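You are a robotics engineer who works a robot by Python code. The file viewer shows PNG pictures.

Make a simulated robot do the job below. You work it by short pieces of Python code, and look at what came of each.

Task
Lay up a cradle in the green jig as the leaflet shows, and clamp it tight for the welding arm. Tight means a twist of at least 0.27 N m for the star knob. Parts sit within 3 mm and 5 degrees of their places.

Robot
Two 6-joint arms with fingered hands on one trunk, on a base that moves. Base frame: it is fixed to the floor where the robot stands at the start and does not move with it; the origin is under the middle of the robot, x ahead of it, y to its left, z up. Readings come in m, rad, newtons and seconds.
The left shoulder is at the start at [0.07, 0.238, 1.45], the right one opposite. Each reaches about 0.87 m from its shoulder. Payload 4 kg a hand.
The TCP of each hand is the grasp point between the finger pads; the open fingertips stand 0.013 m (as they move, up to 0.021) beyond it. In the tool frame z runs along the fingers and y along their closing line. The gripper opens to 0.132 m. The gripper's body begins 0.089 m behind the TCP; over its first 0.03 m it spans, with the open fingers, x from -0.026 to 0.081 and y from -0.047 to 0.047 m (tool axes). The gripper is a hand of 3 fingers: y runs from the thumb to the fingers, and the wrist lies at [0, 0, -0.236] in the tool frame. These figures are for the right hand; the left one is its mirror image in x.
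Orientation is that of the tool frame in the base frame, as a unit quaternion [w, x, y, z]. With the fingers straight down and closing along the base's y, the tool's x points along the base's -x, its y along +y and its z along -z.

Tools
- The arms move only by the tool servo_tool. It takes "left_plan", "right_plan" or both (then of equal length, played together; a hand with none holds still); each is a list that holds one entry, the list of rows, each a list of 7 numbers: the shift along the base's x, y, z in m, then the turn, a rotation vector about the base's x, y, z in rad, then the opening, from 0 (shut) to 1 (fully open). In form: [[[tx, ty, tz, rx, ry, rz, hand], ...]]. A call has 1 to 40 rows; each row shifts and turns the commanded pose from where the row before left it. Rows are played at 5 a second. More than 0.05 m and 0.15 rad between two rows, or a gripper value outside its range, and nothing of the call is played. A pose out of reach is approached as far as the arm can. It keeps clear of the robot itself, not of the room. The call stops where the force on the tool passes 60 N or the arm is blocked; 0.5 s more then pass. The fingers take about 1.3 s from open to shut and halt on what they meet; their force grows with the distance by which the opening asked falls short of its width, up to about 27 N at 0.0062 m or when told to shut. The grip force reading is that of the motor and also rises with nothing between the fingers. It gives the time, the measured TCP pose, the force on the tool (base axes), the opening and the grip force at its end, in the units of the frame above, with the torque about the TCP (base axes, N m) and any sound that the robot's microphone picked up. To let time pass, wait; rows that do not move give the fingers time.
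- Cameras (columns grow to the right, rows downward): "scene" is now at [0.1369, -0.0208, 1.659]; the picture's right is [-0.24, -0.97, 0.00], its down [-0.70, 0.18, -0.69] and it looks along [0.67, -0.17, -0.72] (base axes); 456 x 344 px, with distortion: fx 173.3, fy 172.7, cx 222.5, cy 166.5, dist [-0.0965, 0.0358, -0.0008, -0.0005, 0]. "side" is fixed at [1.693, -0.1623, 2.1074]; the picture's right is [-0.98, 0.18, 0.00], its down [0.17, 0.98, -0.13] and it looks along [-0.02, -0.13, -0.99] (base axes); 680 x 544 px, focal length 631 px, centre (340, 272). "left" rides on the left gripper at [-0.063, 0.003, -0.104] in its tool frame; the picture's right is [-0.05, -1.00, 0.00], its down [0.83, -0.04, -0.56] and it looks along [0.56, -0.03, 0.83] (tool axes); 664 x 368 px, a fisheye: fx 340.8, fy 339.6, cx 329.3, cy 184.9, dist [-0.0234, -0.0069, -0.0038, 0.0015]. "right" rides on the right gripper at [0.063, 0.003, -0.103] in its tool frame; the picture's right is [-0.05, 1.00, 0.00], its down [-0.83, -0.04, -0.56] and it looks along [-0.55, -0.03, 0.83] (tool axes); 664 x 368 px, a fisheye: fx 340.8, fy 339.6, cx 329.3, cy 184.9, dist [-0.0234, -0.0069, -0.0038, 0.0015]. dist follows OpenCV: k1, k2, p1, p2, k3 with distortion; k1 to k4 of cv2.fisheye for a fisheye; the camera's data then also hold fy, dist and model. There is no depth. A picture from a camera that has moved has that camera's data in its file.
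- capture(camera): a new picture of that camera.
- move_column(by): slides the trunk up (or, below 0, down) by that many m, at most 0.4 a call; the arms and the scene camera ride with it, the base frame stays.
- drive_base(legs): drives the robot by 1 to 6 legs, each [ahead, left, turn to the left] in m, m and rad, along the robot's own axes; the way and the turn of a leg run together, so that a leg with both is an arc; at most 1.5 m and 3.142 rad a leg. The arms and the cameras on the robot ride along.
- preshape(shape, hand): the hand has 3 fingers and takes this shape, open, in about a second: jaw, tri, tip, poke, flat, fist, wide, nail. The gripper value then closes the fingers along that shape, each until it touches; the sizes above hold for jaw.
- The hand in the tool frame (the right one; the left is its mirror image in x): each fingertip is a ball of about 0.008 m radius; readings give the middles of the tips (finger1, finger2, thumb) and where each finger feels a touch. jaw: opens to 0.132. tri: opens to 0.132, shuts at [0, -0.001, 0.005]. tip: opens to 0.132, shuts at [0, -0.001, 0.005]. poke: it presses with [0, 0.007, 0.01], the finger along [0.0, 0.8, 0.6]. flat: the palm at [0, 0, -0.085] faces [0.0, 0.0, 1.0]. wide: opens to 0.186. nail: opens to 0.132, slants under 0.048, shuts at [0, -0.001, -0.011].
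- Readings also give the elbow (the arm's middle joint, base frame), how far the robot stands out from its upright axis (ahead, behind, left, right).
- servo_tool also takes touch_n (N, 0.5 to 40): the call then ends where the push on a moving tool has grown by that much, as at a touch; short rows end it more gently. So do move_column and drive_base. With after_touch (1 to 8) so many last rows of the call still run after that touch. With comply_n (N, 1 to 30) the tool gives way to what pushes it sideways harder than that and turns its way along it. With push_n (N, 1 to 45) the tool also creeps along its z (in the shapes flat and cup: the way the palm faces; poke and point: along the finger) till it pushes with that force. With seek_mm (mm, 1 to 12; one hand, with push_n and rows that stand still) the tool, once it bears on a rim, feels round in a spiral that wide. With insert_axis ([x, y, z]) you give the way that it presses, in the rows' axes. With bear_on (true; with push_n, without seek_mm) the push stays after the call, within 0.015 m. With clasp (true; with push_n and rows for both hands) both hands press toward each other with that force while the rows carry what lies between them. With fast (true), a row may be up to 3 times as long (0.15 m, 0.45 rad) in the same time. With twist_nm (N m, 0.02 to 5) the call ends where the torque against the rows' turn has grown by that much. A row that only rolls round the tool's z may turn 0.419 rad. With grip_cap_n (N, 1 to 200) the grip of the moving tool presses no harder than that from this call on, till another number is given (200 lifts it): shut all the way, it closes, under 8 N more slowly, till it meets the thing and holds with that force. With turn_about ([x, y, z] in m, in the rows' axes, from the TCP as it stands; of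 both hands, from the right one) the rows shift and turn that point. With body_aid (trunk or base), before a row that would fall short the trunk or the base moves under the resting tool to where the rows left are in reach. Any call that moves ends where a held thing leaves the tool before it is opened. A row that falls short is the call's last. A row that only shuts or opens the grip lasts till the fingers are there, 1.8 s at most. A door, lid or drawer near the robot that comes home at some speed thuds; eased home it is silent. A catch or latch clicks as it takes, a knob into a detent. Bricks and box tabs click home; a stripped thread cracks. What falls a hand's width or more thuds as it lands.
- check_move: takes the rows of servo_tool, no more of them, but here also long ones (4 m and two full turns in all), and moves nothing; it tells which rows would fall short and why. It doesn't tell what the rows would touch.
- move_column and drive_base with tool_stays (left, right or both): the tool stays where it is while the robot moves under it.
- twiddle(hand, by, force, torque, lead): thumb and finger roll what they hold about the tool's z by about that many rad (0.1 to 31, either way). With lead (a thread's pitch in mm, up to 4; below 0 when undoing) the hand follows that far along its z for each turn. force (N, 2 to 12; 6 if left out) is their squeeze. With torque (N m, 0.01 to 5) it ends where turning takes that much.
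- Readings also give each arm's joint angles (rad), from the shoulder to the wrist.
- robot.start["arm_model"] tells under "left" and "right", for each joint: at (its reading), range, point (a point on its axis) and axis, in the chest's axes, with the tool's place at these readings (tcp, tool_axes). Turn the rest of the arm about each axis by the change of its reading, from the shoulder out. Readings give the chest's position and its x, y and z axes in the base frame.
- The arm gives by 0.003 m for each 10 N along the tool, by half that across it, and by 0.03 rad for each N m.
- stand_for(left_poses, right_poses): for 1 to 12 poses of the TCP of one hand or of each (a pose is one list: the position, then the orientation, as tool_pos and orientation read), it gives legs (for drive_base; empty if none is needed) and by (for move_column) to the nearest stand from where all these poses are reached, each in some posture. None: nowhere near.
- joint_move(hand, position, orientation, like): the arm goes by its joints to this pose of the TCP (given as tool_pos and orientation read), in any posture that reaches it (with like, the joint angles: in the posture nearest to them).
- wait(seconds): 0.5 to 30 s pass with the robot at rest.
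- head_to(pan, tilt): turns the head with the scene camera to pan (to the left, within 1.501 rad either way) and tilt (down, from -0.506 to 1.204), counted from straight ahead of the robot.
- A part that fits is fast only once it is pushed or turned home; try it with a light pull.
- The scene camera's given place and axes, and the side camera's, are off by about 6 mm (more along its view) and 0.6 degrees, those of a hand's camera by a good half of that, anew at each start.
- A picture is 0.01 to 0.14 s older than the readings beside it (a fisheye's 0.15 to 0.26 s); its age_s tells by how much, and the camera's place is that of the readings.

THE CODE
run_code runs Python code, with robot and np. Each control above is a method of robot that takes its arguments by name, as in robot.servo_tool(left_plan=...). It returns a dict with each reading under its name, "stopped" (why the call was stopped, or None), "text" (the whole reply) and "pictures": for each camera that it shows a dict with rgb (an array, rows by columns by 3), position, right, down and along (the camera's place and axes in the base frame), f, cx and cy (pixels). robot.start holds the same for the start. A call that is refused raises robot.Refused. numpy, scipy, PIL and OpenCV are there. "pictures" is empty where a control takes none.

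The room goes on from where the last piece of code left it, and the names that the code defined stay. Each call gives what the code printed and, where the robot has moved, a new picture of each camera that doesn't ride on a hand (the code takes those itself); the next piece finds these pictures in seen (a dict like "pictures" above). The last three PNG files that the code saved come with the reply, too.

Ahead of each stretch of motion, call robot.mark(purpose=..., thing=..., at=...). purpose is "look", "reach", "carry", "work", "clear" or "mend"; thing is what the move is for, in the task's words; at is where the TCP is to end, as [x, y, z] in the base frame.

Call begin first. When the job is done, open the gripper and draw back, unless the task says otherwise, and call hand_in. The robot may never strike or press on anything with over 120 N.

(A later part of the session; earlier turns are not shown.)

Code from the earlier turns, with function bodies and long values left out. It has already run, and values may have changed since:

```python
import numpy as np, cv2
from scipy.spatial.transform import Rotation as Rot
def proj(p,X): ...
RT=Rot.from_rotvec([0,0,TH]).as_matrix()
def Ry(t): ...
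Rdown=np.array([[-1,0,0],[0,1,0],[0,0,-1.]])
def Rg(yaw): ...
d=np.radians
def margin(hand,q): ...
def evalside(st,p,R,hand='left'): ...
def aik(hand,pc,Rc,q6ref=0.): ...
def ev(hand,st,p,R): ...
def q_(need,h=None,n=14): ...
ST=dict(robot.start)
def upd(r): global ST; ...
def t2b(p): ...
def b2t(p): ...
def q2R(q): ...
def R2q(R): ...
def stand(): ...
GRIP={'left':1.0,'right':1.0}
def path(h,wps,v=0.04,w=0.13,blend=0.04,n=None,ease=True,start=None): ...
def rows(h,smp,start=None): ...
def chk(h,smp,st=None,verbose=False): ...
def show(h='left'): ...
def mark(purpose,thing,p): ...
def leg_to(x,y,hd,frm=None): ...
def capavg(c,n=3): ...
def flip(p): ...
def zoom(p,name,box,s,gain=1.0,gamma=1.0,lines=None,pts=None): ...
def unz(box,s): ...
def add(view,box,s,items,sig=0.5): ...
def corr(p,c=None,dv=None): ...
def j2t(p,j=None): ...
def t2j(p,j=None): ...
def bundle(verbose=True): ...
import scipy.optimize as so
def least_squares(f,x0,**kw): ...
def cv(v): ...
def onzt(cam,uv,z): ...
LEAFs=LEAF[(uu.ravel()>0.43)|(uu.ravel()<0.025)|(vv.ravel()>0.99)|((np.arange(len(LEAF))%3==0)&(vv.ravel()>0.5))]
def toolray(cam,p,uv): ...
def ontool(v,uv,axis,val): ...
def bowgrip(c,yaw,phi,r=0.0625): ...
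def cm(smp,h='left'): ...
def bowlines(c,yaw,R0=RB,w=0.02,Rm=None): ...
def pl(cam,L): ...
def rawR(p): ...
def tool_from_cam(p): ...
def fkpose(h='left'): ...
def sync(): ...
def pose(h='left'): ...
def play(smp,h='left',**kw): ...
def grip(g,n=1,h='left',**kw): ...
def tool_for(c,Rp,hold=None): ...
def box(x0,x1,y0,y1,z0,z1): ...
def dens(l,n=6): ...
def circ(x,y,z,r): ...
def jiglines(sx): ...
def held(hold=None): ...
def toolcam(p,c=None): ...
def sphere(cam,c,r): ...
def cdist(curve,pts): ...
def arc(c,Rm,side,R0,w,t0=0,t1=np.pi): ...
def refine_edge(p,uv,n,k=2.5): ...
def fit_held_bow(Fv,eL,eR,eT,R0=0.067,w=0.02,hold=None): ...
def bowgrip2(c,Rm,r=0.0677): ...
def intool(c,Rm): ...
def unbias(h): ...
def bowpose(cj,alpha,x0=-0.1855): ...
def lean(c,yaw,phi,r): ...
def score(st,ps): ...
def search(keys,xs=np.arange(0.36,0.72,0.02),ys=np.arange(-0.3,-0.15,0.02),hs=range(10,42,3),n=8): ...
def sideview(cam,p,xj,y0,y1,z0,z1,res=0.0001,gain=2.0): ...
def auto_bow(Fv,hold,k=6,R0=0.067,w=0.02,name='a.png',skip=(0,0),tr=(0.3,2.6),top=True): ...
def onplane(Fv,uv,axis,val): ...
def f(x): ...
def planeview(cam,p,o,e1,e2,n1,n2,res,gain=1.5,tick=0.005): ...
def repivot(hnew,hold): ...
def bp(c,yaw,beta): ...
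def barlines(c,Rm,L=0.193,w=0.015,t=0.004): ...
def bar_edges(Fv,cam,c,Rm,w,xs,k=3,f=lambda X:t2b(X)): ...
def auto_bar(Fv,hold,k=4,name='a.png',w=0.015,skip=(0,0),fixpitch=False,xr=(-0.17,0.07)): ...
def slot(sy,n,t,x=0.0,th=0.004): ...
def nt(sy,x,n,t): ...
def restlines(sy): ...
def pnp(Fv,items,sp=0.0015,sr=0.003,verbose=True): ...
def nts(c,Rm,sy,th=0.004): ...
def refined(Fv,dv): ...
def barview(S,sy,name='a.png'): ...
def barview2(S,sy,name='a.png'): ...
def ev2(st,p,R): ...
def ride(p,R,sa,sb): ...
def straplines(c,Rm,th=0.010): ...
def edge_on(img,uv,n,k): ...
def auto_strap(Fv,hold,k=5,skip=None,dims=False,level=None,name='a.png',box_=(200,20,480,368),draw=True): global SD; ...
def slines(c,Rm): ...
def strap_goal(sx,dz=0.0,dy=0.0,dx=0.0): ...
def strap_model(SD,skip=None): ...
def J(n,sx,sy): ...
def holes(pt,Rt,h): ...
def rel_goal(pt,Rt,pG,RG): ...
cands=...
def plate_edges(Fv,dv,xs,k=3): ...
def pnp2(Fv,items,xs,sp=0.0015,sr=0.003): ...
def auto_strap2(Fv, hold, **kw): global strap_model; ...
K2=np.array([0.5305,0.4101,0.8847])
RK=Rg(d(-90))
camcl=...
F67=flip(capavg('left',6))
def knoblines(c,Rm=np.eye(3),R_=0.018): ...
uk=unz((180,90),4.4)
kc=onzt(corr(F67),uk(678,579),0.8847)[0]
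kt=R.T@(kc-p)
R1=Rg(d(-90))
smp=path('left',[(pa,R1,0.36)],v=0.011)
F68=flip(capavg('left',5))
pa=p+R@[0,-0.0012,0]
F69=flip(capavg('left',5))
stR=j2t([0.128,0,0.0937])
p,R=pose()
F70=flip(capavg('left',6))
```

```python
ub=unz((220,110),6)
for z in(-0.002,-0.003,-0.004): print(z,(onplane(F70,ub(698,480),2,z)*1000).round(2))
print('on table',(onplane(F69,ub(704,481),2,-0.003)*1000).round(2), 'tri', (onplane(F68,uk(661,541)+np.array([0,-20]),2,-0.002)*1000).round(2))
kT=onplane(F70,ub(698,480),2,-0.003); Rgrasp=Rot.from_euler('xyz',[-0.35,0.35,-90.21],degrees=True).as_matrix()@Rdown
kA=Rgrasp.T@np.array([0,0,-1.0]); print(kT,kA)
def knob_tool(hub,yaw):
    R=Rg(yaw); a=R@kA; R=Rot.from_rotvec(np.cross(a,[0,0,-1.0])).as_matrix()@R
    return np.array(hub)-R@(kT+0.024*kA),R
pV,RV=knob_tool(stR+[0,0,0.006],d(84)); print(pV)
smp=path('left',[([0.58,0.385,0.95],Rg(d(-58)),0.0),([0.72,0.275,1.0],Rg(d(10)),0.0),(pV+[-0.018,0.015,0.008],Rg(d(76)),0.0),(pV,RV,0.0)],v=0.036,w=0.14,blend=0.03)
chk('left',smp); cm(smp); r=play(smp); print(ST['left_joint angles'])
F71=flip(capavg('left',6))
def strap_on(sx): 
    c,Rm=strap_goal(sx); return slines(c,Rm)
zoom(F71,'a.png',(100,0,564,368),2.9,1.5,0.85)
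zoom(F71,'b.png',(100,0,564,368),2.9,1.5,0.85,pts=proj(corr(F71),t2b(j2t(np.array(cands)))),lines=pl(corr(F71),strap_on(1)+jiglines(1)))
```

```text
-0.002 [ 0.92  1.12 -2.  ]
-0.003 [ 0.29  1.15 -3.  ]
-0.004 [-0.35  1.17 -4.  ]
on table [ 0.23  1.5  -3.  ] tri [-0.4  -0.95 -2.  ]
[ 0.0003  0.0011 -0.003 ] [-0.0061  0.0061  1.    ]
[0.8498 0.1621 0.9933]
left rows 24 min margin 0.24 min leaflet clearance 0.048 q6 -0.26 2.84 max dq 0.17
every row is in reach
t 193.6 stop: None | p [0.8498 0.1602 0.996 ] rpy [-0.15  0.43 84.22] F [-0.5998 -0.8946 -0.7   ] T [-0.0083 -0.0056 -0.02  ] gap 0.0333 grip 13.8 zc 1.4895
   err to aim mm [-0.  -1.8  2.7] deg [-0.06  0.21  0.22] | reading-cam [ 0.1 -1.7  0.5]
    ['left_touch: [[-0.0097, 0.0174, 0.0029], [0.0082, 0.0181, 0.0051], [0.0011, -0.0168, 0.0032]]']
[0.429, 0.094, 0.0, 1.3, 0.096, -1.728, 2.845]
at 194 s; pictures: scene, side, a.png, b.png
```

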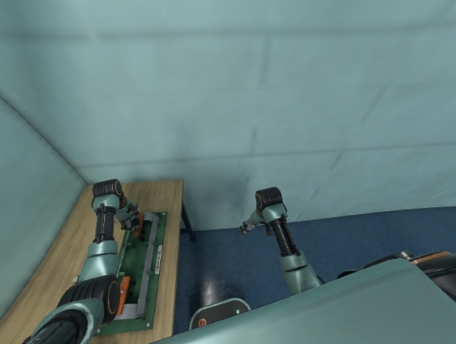

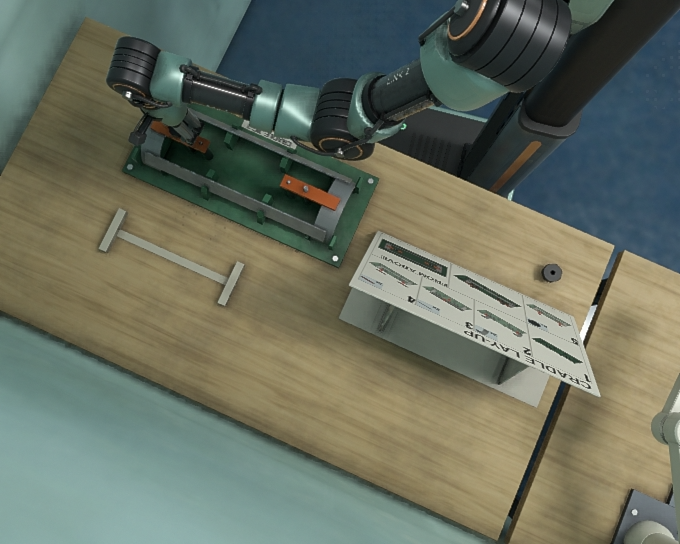

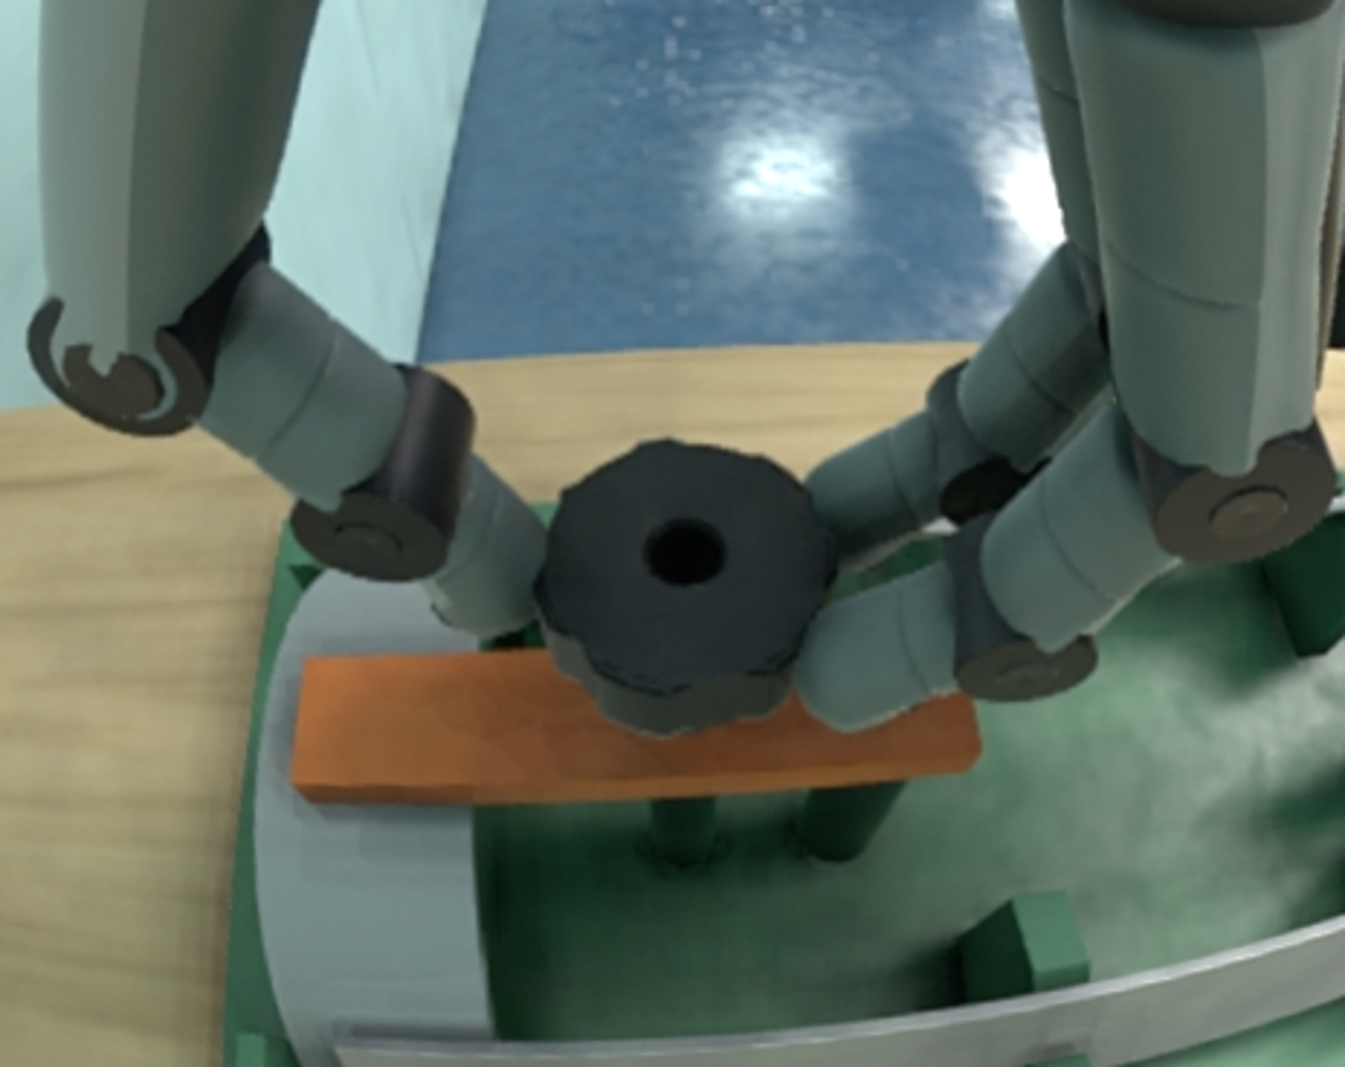

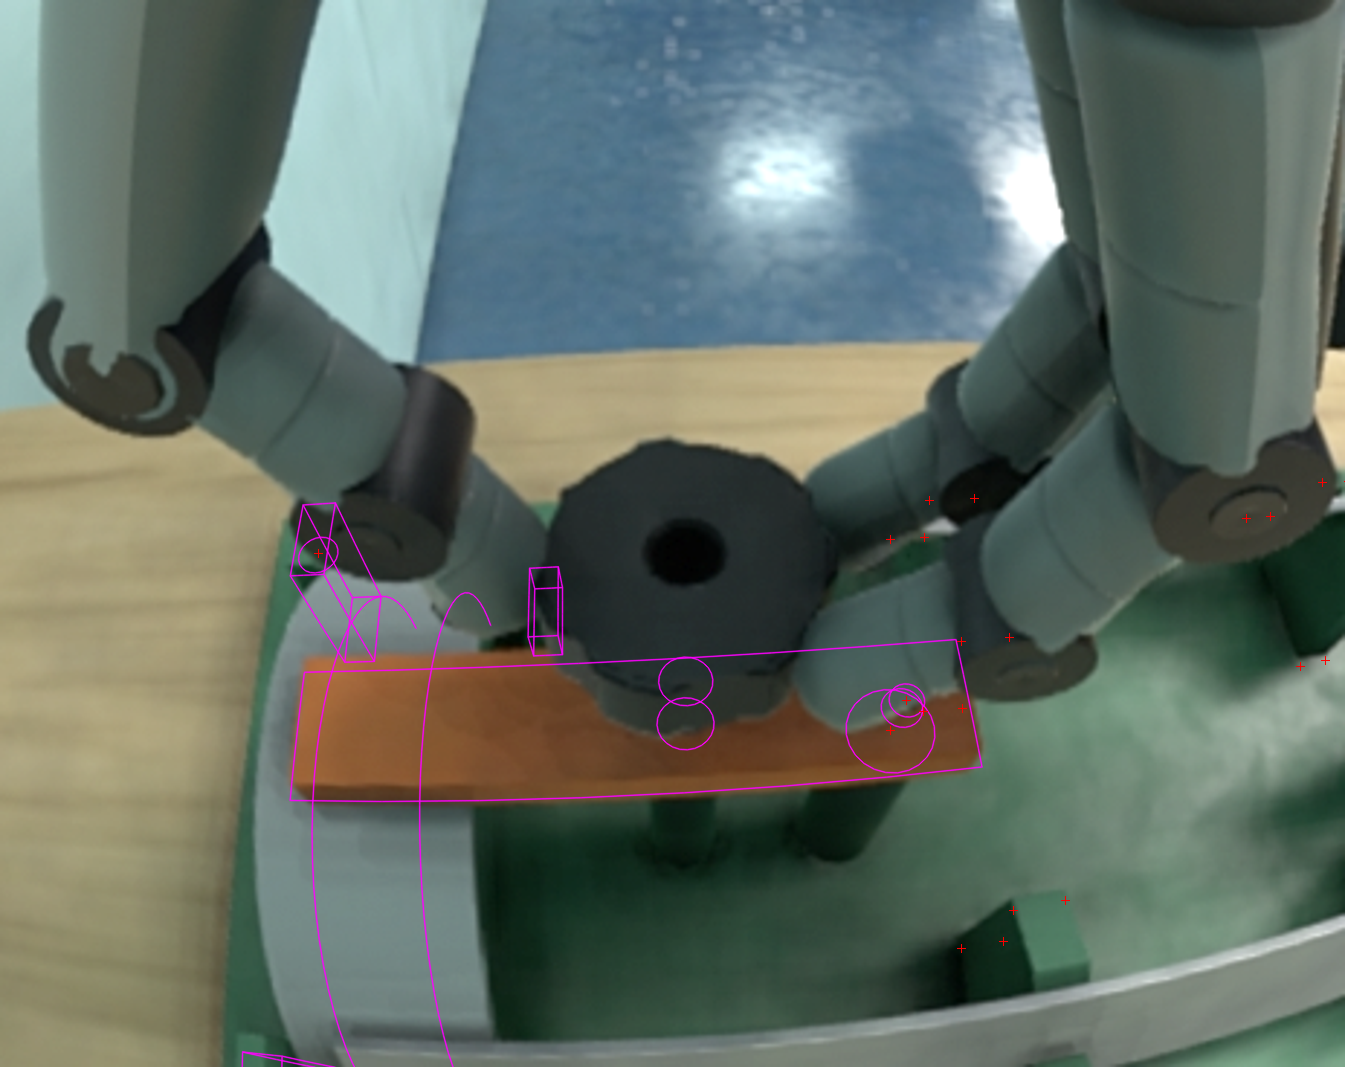

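```python
u3=unz((100,0),2.9)
it=[(J('rto',1,1),u3(1011,899)),(J('rti',1,1),u3(1064,891)),(J('rbo',1,1),u3(961,938)),(J('rbi',-1,-1),u3(1299,656)),((0.2147,0.0535,0.0445),u3(237,1035)),((0.1942,-0.012,0.0778),u3(303,659)),((0.1942,0.012,0.0778),u3(291,786)),((0.080,0.012,0.0778),u3(982,752))]
dp,dr,dv=pnp(F71,it); pt,Rt=refined(F71,dv)
kT=onplane(F71,u3(685,550),2,-0.003); print(kT)
def hubpos(pt,Rt): print('hub bottom (jig mm)',(t2j(pt+Rt@(kT+0.024*kA))*1000).round(1),'axis',(Rt@kA).round(3))
hubpos(pt,Rt)
zoom(F71,'b.png',(150,150,500,368),3.8,1.7,0.85,pts=proj(corr(F71,dv=dv),t2b(j2t(np.array(cands)))),lines=pl(corr(F71,dv=dv),strap_on(1)+[j2t(circ(0.128,0,0,0.0062)),j2t(circ(0.092,0,0,0.008))]))
```

```text
dp mm [-0.1  2.3 -0.6] dr mrad [1.8 0.2 1. ] res [ 0.1 -0.2 -0.2 -0.6 -0.1  0.3  0.1  0.7  1.6  1.4  0.1 -0.5 -0.9 -0.3 -0.2  0.1] sd [0.2 0.3 0.4 2.7 2.3 1.7]
[ 0.0004  0.0011 -0.003 ]
hub bottom (jig mm) [127.8   0.3 101.8] axis [-0.004  0.001 -1.   ]
at 194 s; pictures: b.png
```

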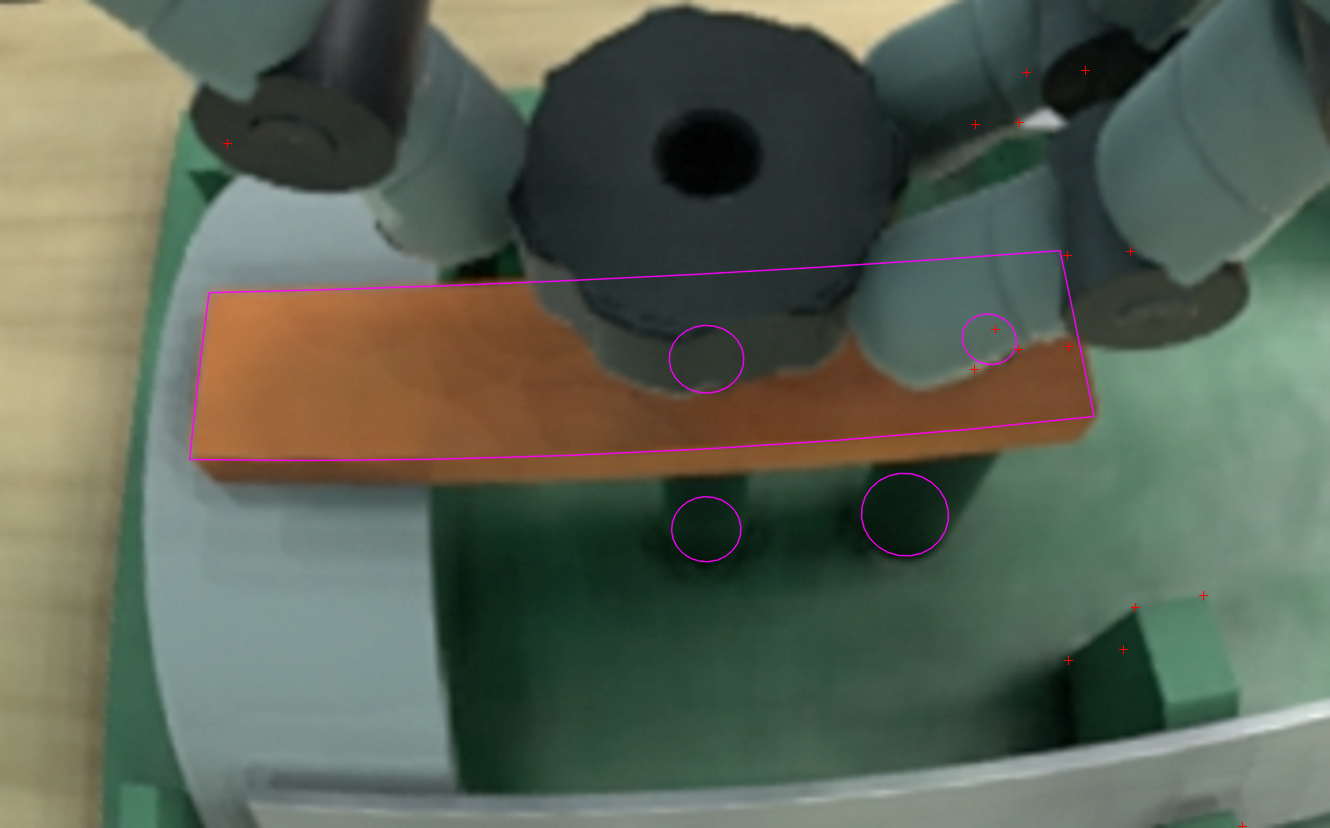

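```python
p,R=pose(); z0=pt[2]; pz0=p[2]
pb=p+[0.0002,-0.0002,-0.020]
smp=path('left',[(pb,R,0.0)],n=9,ease=False)
r=play(smp,touch_n=3)
F72=flip(capavg('left',6)); print('hub z',101.8+(pose()[0][2]-pz0)*1000)
zoom(F72,'a.png',(150,120,500,368),3.8,1.7,0.85,lines=pl(corr(F72),strap_on(1)))
```

```text
t 196.0 stop: stopped in row 9 (left hand): the force on the tool changed by as much as was asked; the commanded pose now lies on the row's line, as far along as the tool got | p [0.8518 0.1617 0.9777] rpy [-0.18  0.48 84.16] F [ 0.7126  0.7295 -1.    ] T [0.0304 0.0087 0.01  ] gap 0.0318 grip 13.9 zc 1.4895
   err to aim mm [1.8 1.7 1.8] deg [-0.06 -0.03 -0.05] | reading-cam [-2.1 -1.9  0.4]
    ['left_touch: [[-0.01, 0.0174, 0.0047], [0.008, 0.0189, 0.0054], [0.0012, -0.0166, 0.0041]]', "stopped in row 9 (left hand): the force on the tool changed by as much as was asked; the commanded pose now lies on the row's line, as far along as the tool got"]
hub z 83.56183521411431
at 196 s; pictures: scene, side, a.png
```

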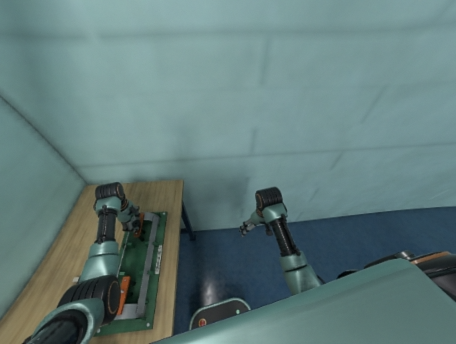

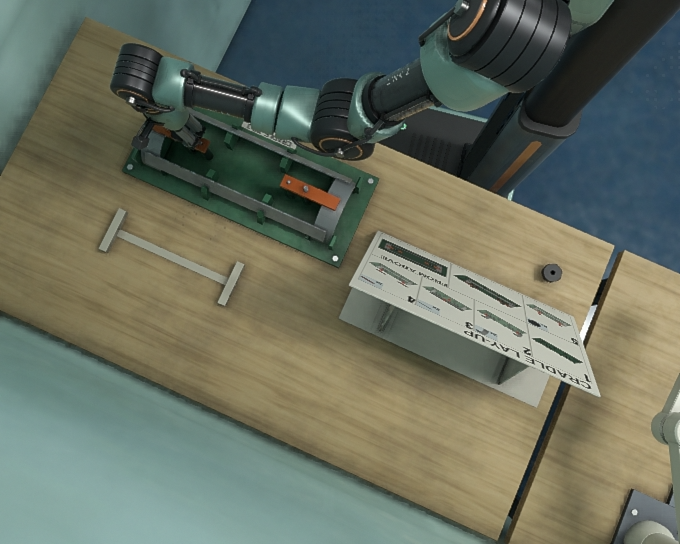

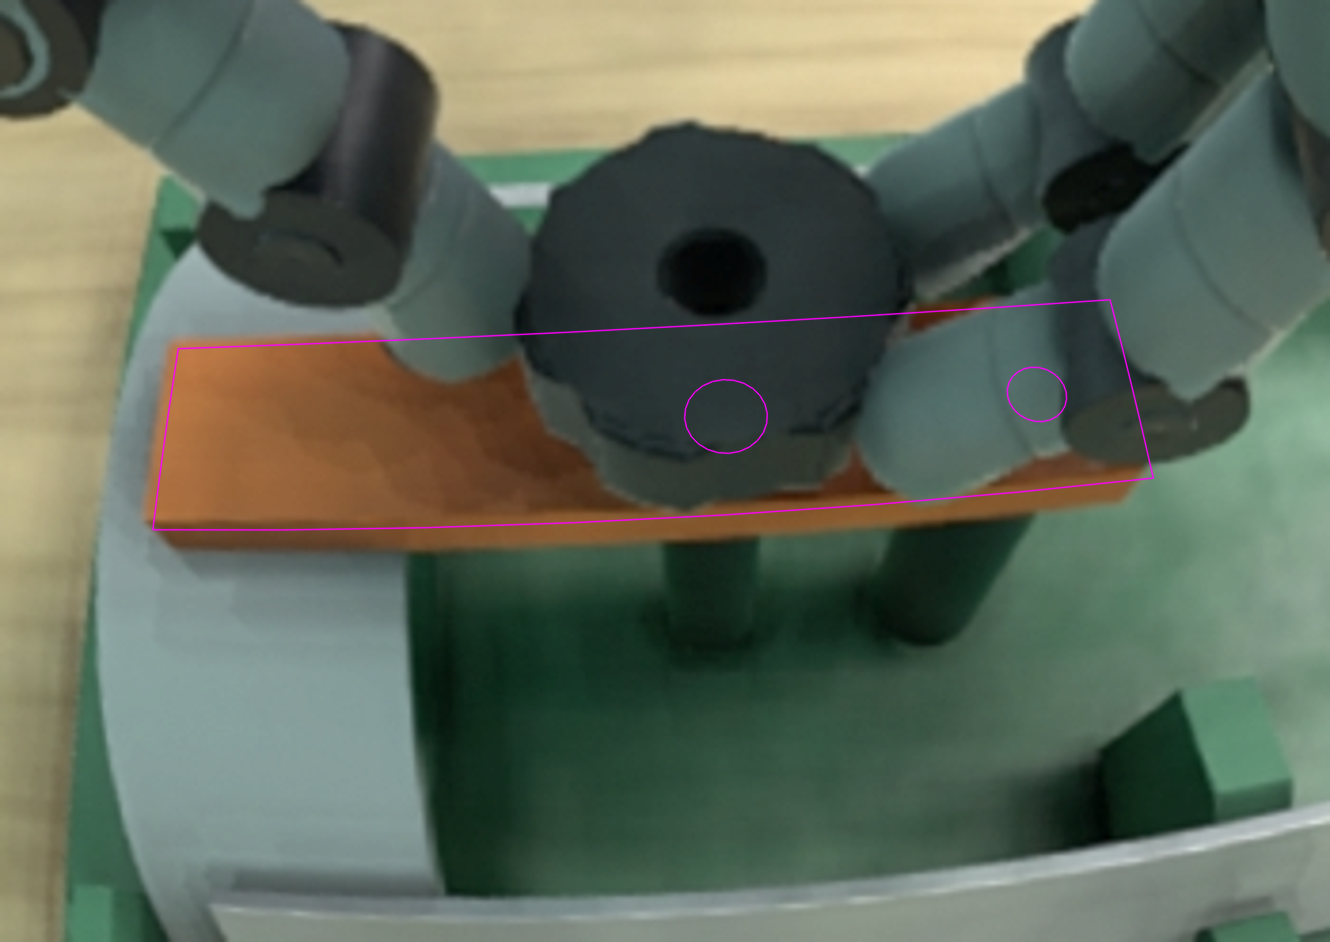

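```python
mark('work','star knob',stR+[0,0,0.006])
def roll(total,g,step=0.40,about=None,ease=True,**kw):
    """turn about the vertical by total rad (negative = clockwise from above)"""
    n=int(np.ceil(abs(total)/step)); w_=np.ones(n+(1 if ease else 0))
    if ease: w_[0]=0.5; w_[-1]=0.5
    w_=w_/w_.sum()*total; gs=np.broadcast_to(g,w_.shape)
    p,R=pose(); ax=np.array([0,0,1.0])
    rw=[[0,0,0,*[float(v) for v in ax*a],float(g_)] for a,g_ in zip(w_,gs)]
    if about is not None: kw['turn_about']=[float(v) for v in RT@(R@about)]
    q0=ST['left_joint angles'][6]; z0=ST['left_tool_pos'][2]
    r=upd(robot.servo_tool(left_plan=[rw],**kw)); GRIP['left']=float(gs[-1]); sync(); show()
    print('   q6 %.2f -> %.2f  dz read %.1f cam z %.4f'%(q0,ST['left_joint angles'][6],(ST['left_tool_pos'][2]-z0)*1000,pose()[0][2]),[l for l in r['text'].split('\n') if any(w in l.lower() for w in('sound','left_touch','heard','stop','short','click','thud','push','crack'))])
    return r
try: r=roll(-5.6,0.0,about=np.array([0.0004,0.0011,0]),push_n=3,twist_nm=0.15)
except robot.Refused as e: print('refused',e)
F73=flip(capavg('left',6)); zoom(F73,'a.png',(100,0,564,368),2.9,1.5,0.85,lines=pl(corr(F73),strap_on(1)))
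```

```text
t 200.4 stop: None | p [0.8498 0.1616 0.9764] rpy [ -0.54   0.41 123.05] F [-0.6722  2.9323  2.4   ] T [0.033  0.0226 0.04  ] gap 0.0313 grip 14.5 zc 1.4897
   q6 2.84 -> -2.76  dz read -2.8 cam z 0.9764 ['left_touch: [[-0.0106, 0.0168, 0.0047], [0.0082, 0.0194, 0.005], [0.001, -0.0171, 0.0038]]']
at 200 s; pictures: scene, side, a.png
```

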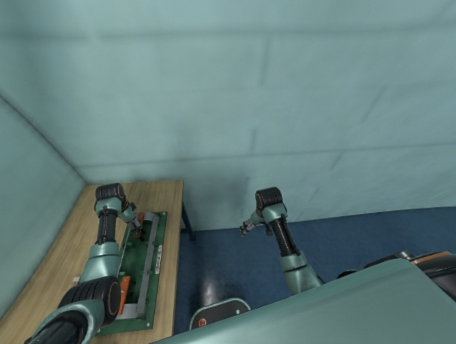

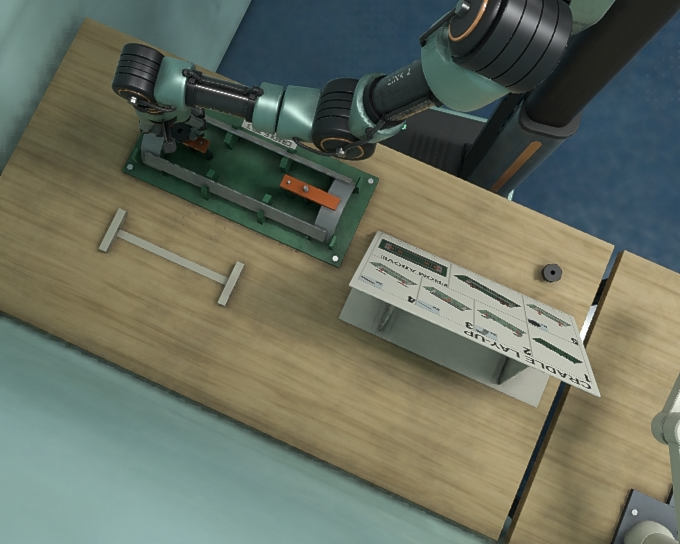

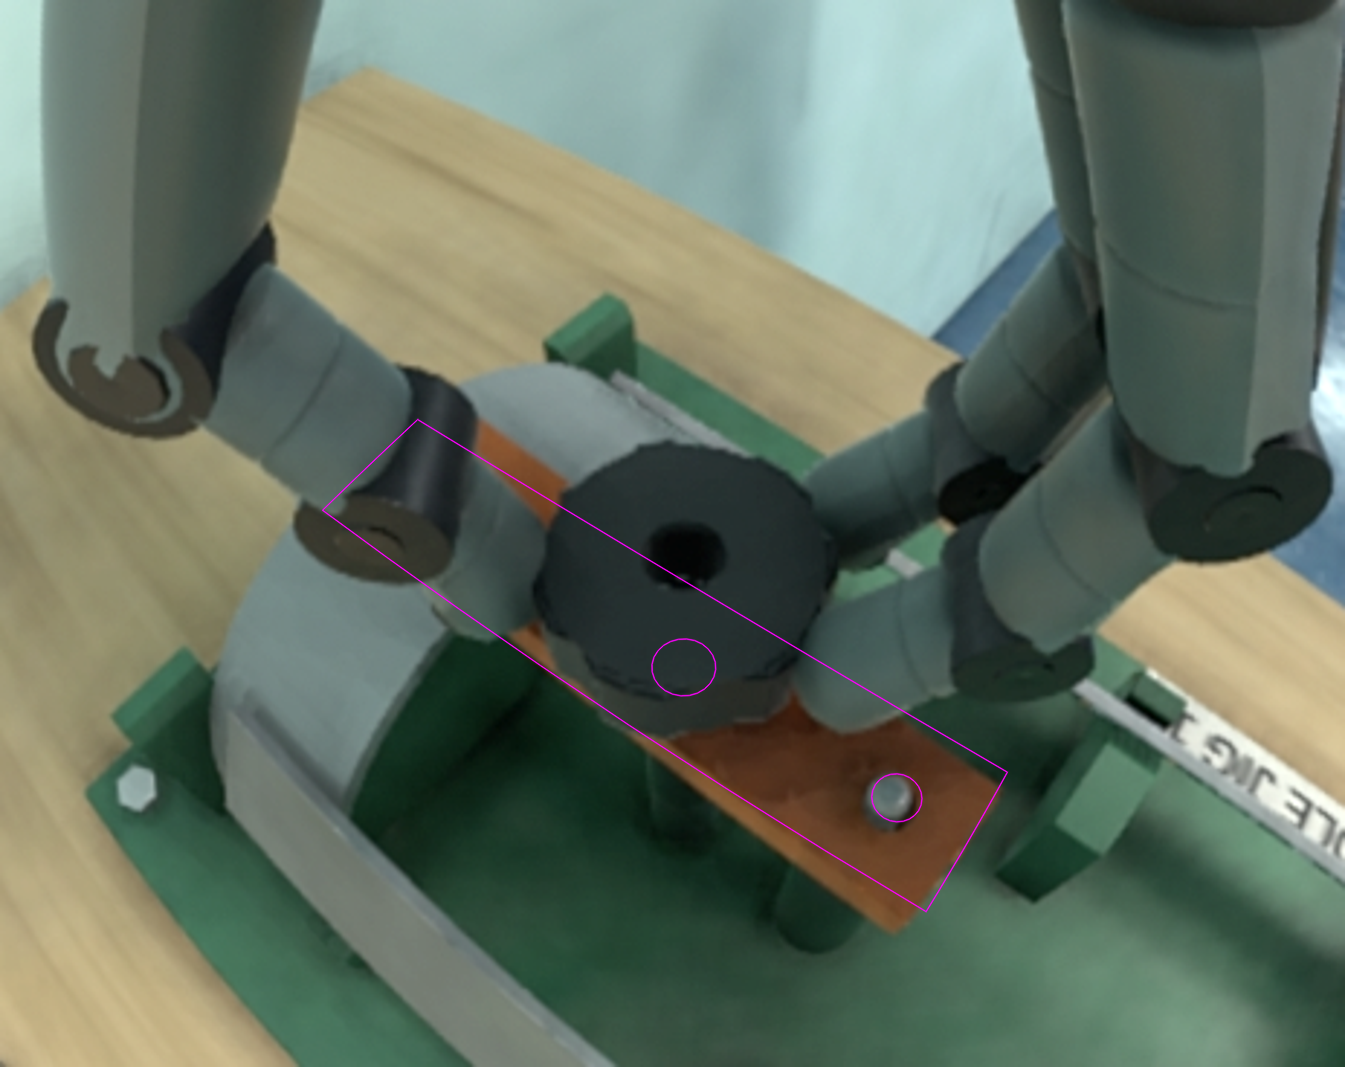

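```python
z0=ST['left_tool_pos'][2]; t0=ST['t']
r=upd(robot.twiddle(hand='left',by=6.3,lead=1.25,torque=0.1,force=6)); sync(); show(); print(r['text'][:1500])
F74=flip(capavg('left',6)); zoom(F74,'a.png',(100,0,564,368),2.9,1.7,0.8,lines=pl(corr(F74),strap_on(1)))
```

```text
t 236.1 stop: None | p [0.8493 0.1617 0.9735] rpy [  0.57  -0.11 -57.76] F [ 0.1735 -0.6082 -0.1   ] T [ 0.0361  0.0004 -0.01  ] gap 0.0431 grip 0.1 zc 1.4891
t: 236.1
left_tool_pos: [1.9134, -0.6236, 0.9734]
left_orientation: [0.005, 0.72, 0.693, 0.002]
left_force: [-0.2, -0.6, -0.1]
left_mean force: [-0.08, 0.02, 0.0]
left_ft_torque: [0.03, -0.02, -0.01]
left_finger_gap: 0.0431
left_grip_force: 0.1
left_shape: tip
left_fingertips: [[-0.0122, 0.0299, 0.0052], [0.0114, 0.0304, 0.0062], [-0.0002, -0.0323, 0.0048]]
left_joint angles: [0.419, 0.093, 0.0, 1.248, 0.084, -1.656, 0.36]
left_elbow: [1.6155, -0.499, 1.2115]
right_tool_pos: [1.5599, -1.0348, 0.9721]
right_orientation: [0.0, 0.212, 0.977, 0.0]
right_force: [-0.2, -0.5, 0.4]
right_mean force: [0.01, -0.07, -0.01]
right_ft_torque: [-0.01, -0.02, -0.02]
right_finger_gap: 0.1317
right_grip_force: 0.0
right_shape: jaw
right_fingertips: [[0.0119, 0.0731, 0.0053], [-0.0117, 0.0742, 0.0047], [-0.0006, -0.0752, 0.0044]]
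right_joint angles: [-0.056, 0.014, 0.0, 1.854, 0.016, -1.796, -1.567]
right_elbow: [1.2725, -0.9054, 1.1672]
trunk travel left (down, up): [-0.935, 0.005]
robot x, y, heading: [1.2987, -0.6532, -0.43]
stands out: [0.616, 0.262, 0.324, 0.327]
chest position: [1.3005, -0.6517, 1.4891]
chest axes: [[0.9101, -0.4144, -0.0022], [0.4144, 0.9101, -0.0001], [0.0021, -0.0008, 1.0]]
head pan, tilt: [-0.246, 0.799]
fingers rolled: 6.301
strokes: 4
at 236 s; pictures: scene, side, a.png
```

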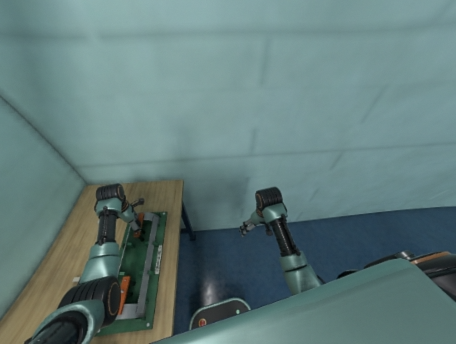

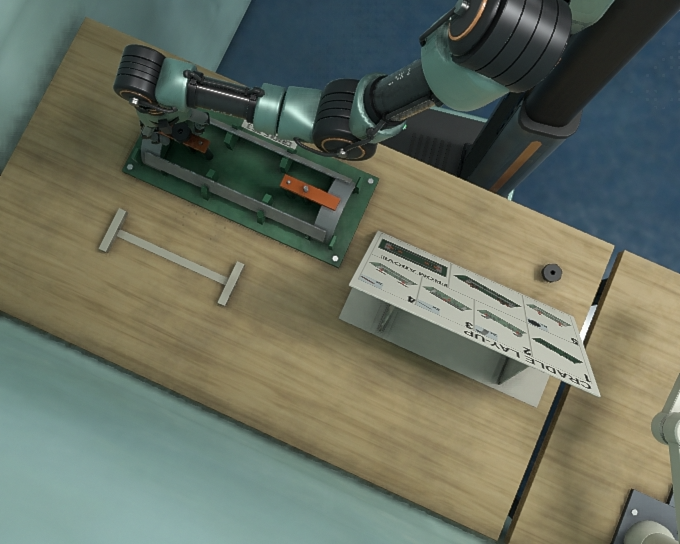

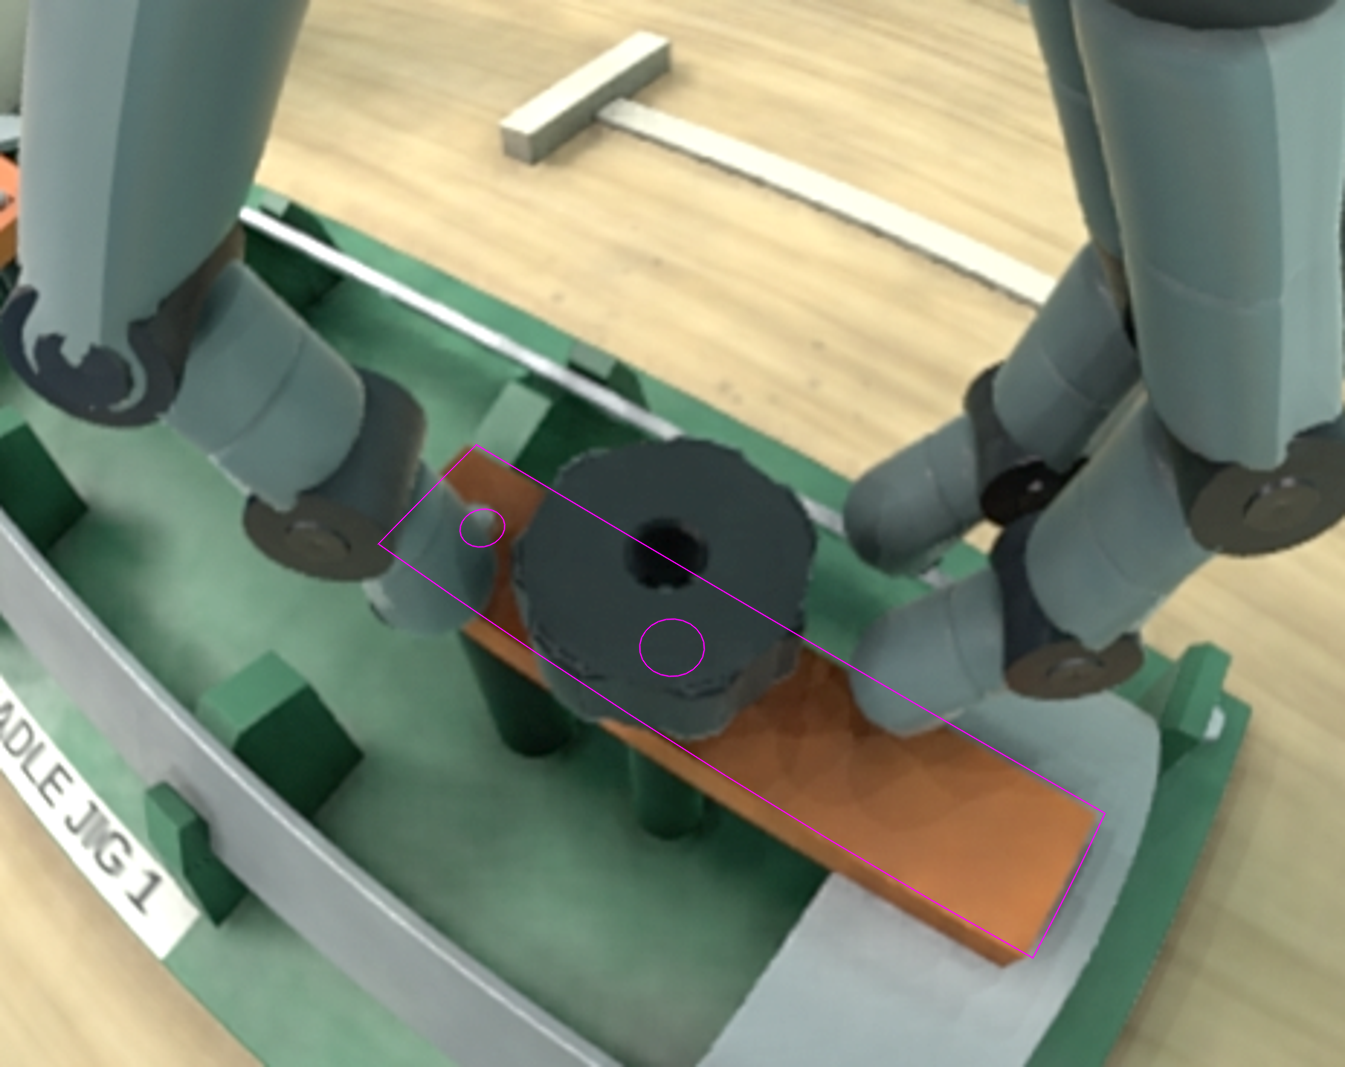

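```python
def knob_in_tool(Fv,guess=(333,190),zt=-0.003,name=None):
    """centre of the bore (dark blob) in the tool frame"""
    g=cv2.GaussianBlur(Fv['rgb'].astype(np.float32).mean(2),(0,0),0.7); c=np.array(guess,float)
    for it_ in range(3):
        E=[]
        for a in np.linspace(0,2*np.pi,24,endpoint=False):
            n_=np.array([np.cos(a),np.sin(a)]); q=c+n_*[13.8,11.6]; e,gr=edge_on(-g,q,n_,4 if it_==0 else 2.5); E.append(q+e*n_)
        E=np.array(E); s=so.least_squares(lambda x:(np.hypot((E[:,0]-x[0])/x[2],(E[:,1]-x[1])/(x[2]*0.845))-1)*13,[*c,13.8],loss='cauchy',f_scale=0.5); c=s.x[:2]
    X=onplane(Fv,c,2,zt); print('bore px',s.x.round(1),'tool mm',(X*1000).round(2)); return X
for F in(F70,F71,F72,F73): knob_in_tool(F,u3(685,551))
kn=knob_in_tool(F74,u3(666,553))
p,R=pose(); sh=RT@(R@np.array([kn[0]-0.0003,kn[1]-0.0011,0]))
tot=2.85-ST['left_joint angles'][6]; n=7
rw=[[float(sh[0]),float(sh[1]),0,0,0,0.05,0.36]]; 
r=upd(robot.servo_tool(left_plan=[rw+[[0,0,0,0,0,float((tot-0.05)/n),0.36]]*n],turn_about=[float(v) for v in RT@(R@np.array([0.0003,0.0011,0]))])); GRIP['left']=0.36; sync(); show(); print(ST['left_joint angles'])
F75=flip(capavg('left',6)); kn=knob_in_tool(F75,u3(685,553)); zoom(F75,'a.png',(150,120,500,368),3.8,1.9,0.75,lines=pl(corr(F75),strap_on(1)))
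```

```text
bore px [334.9 191.   12.7] tool mm [-0.35  0.84 -3.  ]
bore px [335.9 190.   14.1] tool mm [ 0.08  1.19 -3.  ]
bore px [337.1 191.2  14.1] tool mm [-0.4   1.62 -3.  ]
bore px [335.8 191.1  14.1] tool mm [-0.38  1.17 -3.  ]
bore px [329.2 190.7  14.6] tool mm [-0.31 -1.11 -3.  ]
t 238.2 stop: None | p [0.8493 0.1617 0.9748] rpy [ 0.37 -0.05 84.73] F [-0.326  -0.5863 -0.8   ] T [0.0191 0.0252 0.    ] gap 0.0458 grip 0.1 zc 1.4891
[0.429, 0.089, 0.0, 1.234, 0.079, -1.669, 2.848]
bore px [331.5 189.2  14.1] tool mm [ 0.35 -0.35 -3.  ]
at 238 s; pictures: scene, side, a.png
```

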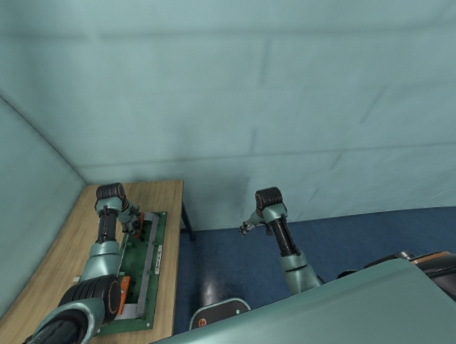

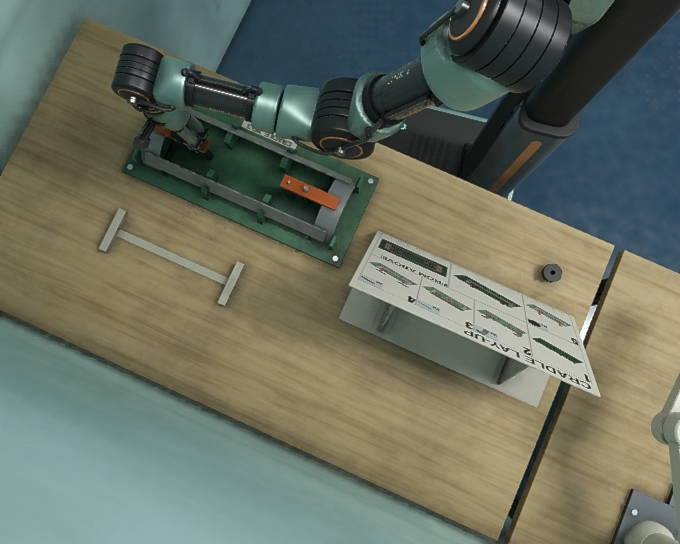

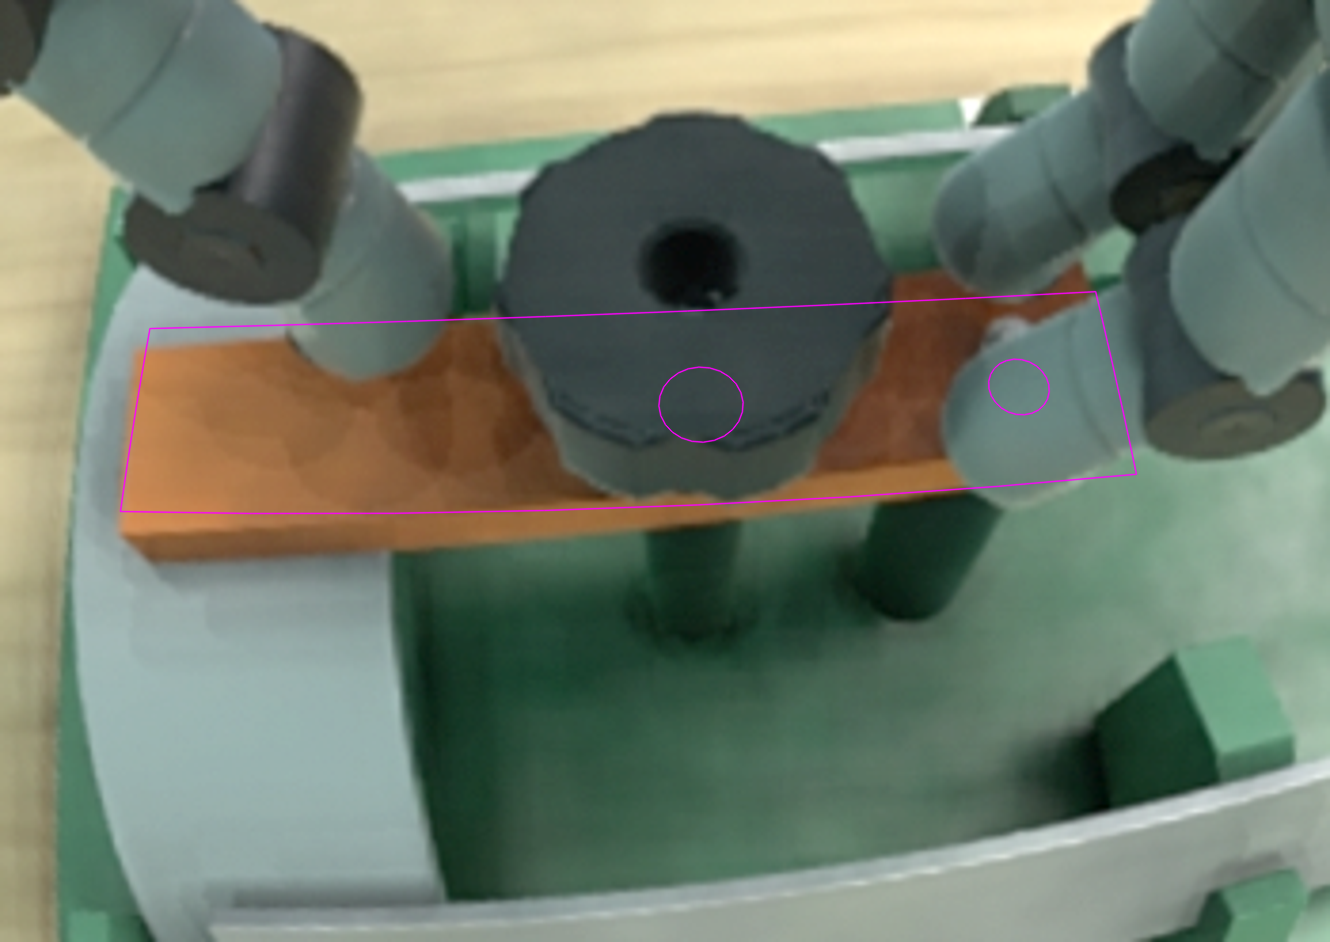

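```python
p,R=pose(); pa=p+R@[0.0003,-0.001,0.0003]
r=play([(pa,R,0.3),(pa,R,0.24),(pa,R,0.0)],grip_cap_n=8)
F76=flip(capavg('left',6)); kn=knob_in_tool(F76,u3(685,553)); zoom(F76,'a.png',(150,120,500,368),3.8,1.9,0.75,lines=pl(corr(F76),strap_on(1)))
r=roll(-5.6,0.0,step=0.27,about=np.array([0.0,0.001,0]),push_n=2,twist_nm=0.12)
F77=flip(capavg('left',6)); kn=knob_in_tool(F77,u3(685,553)); zoom(F77,'b.png',(150,120,500,368),3.8,1.9,0.75,lines=pl(corr(F77),strap_on(1)))
```

```text
t 239.4 stop: None | p [0.8504 0.1603 0.9738] rpy [ 0.45 -0.01 84.51] F [-0.6949  0.1306  0.    ] T [0.0109 0.0195 0.    ] gap 0.032 grip 8.3 zc 1.4891
   err to aim mm [ 0.2 -1.  -0.8] deg [-0.03  0.08 -0.22] | reading-cam [-0.2 -0.   0.3]
    ['left_touch: [[-0.008, 0.0193, 0.0052], [0.0087, 0.0187, 0.0053], [-0.0009, -0.0174, 0.0039]]']
bore px [337.  190.9  14.4] tool mm [-0.28  1.58 -3.  ]
t 244.3 stop: None | p [0.8504 0.1615 0.9717] rpy [  0.61  -0.11 123.66] F [-0.7808  2.7368  1.4   ] T [0.0222 0.003  0.07  ] gap 0.0315 grip 8.2 zc 1.4891
   q6 2.85 -> -2.76  dz read -2.9 cam z 0.9717 ['left_touch: [[-0.0074, 0.0178, 0.0049], [0.0091, 0.0172, 0.0059], [-0.0006, -0.017, 0.0042]]']
bore px [335.5 189.7  14.4] tool mm [ 0.21  1.04 -3.  ]
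at 244 s; pictures: scene, side, a.png, b.png
```

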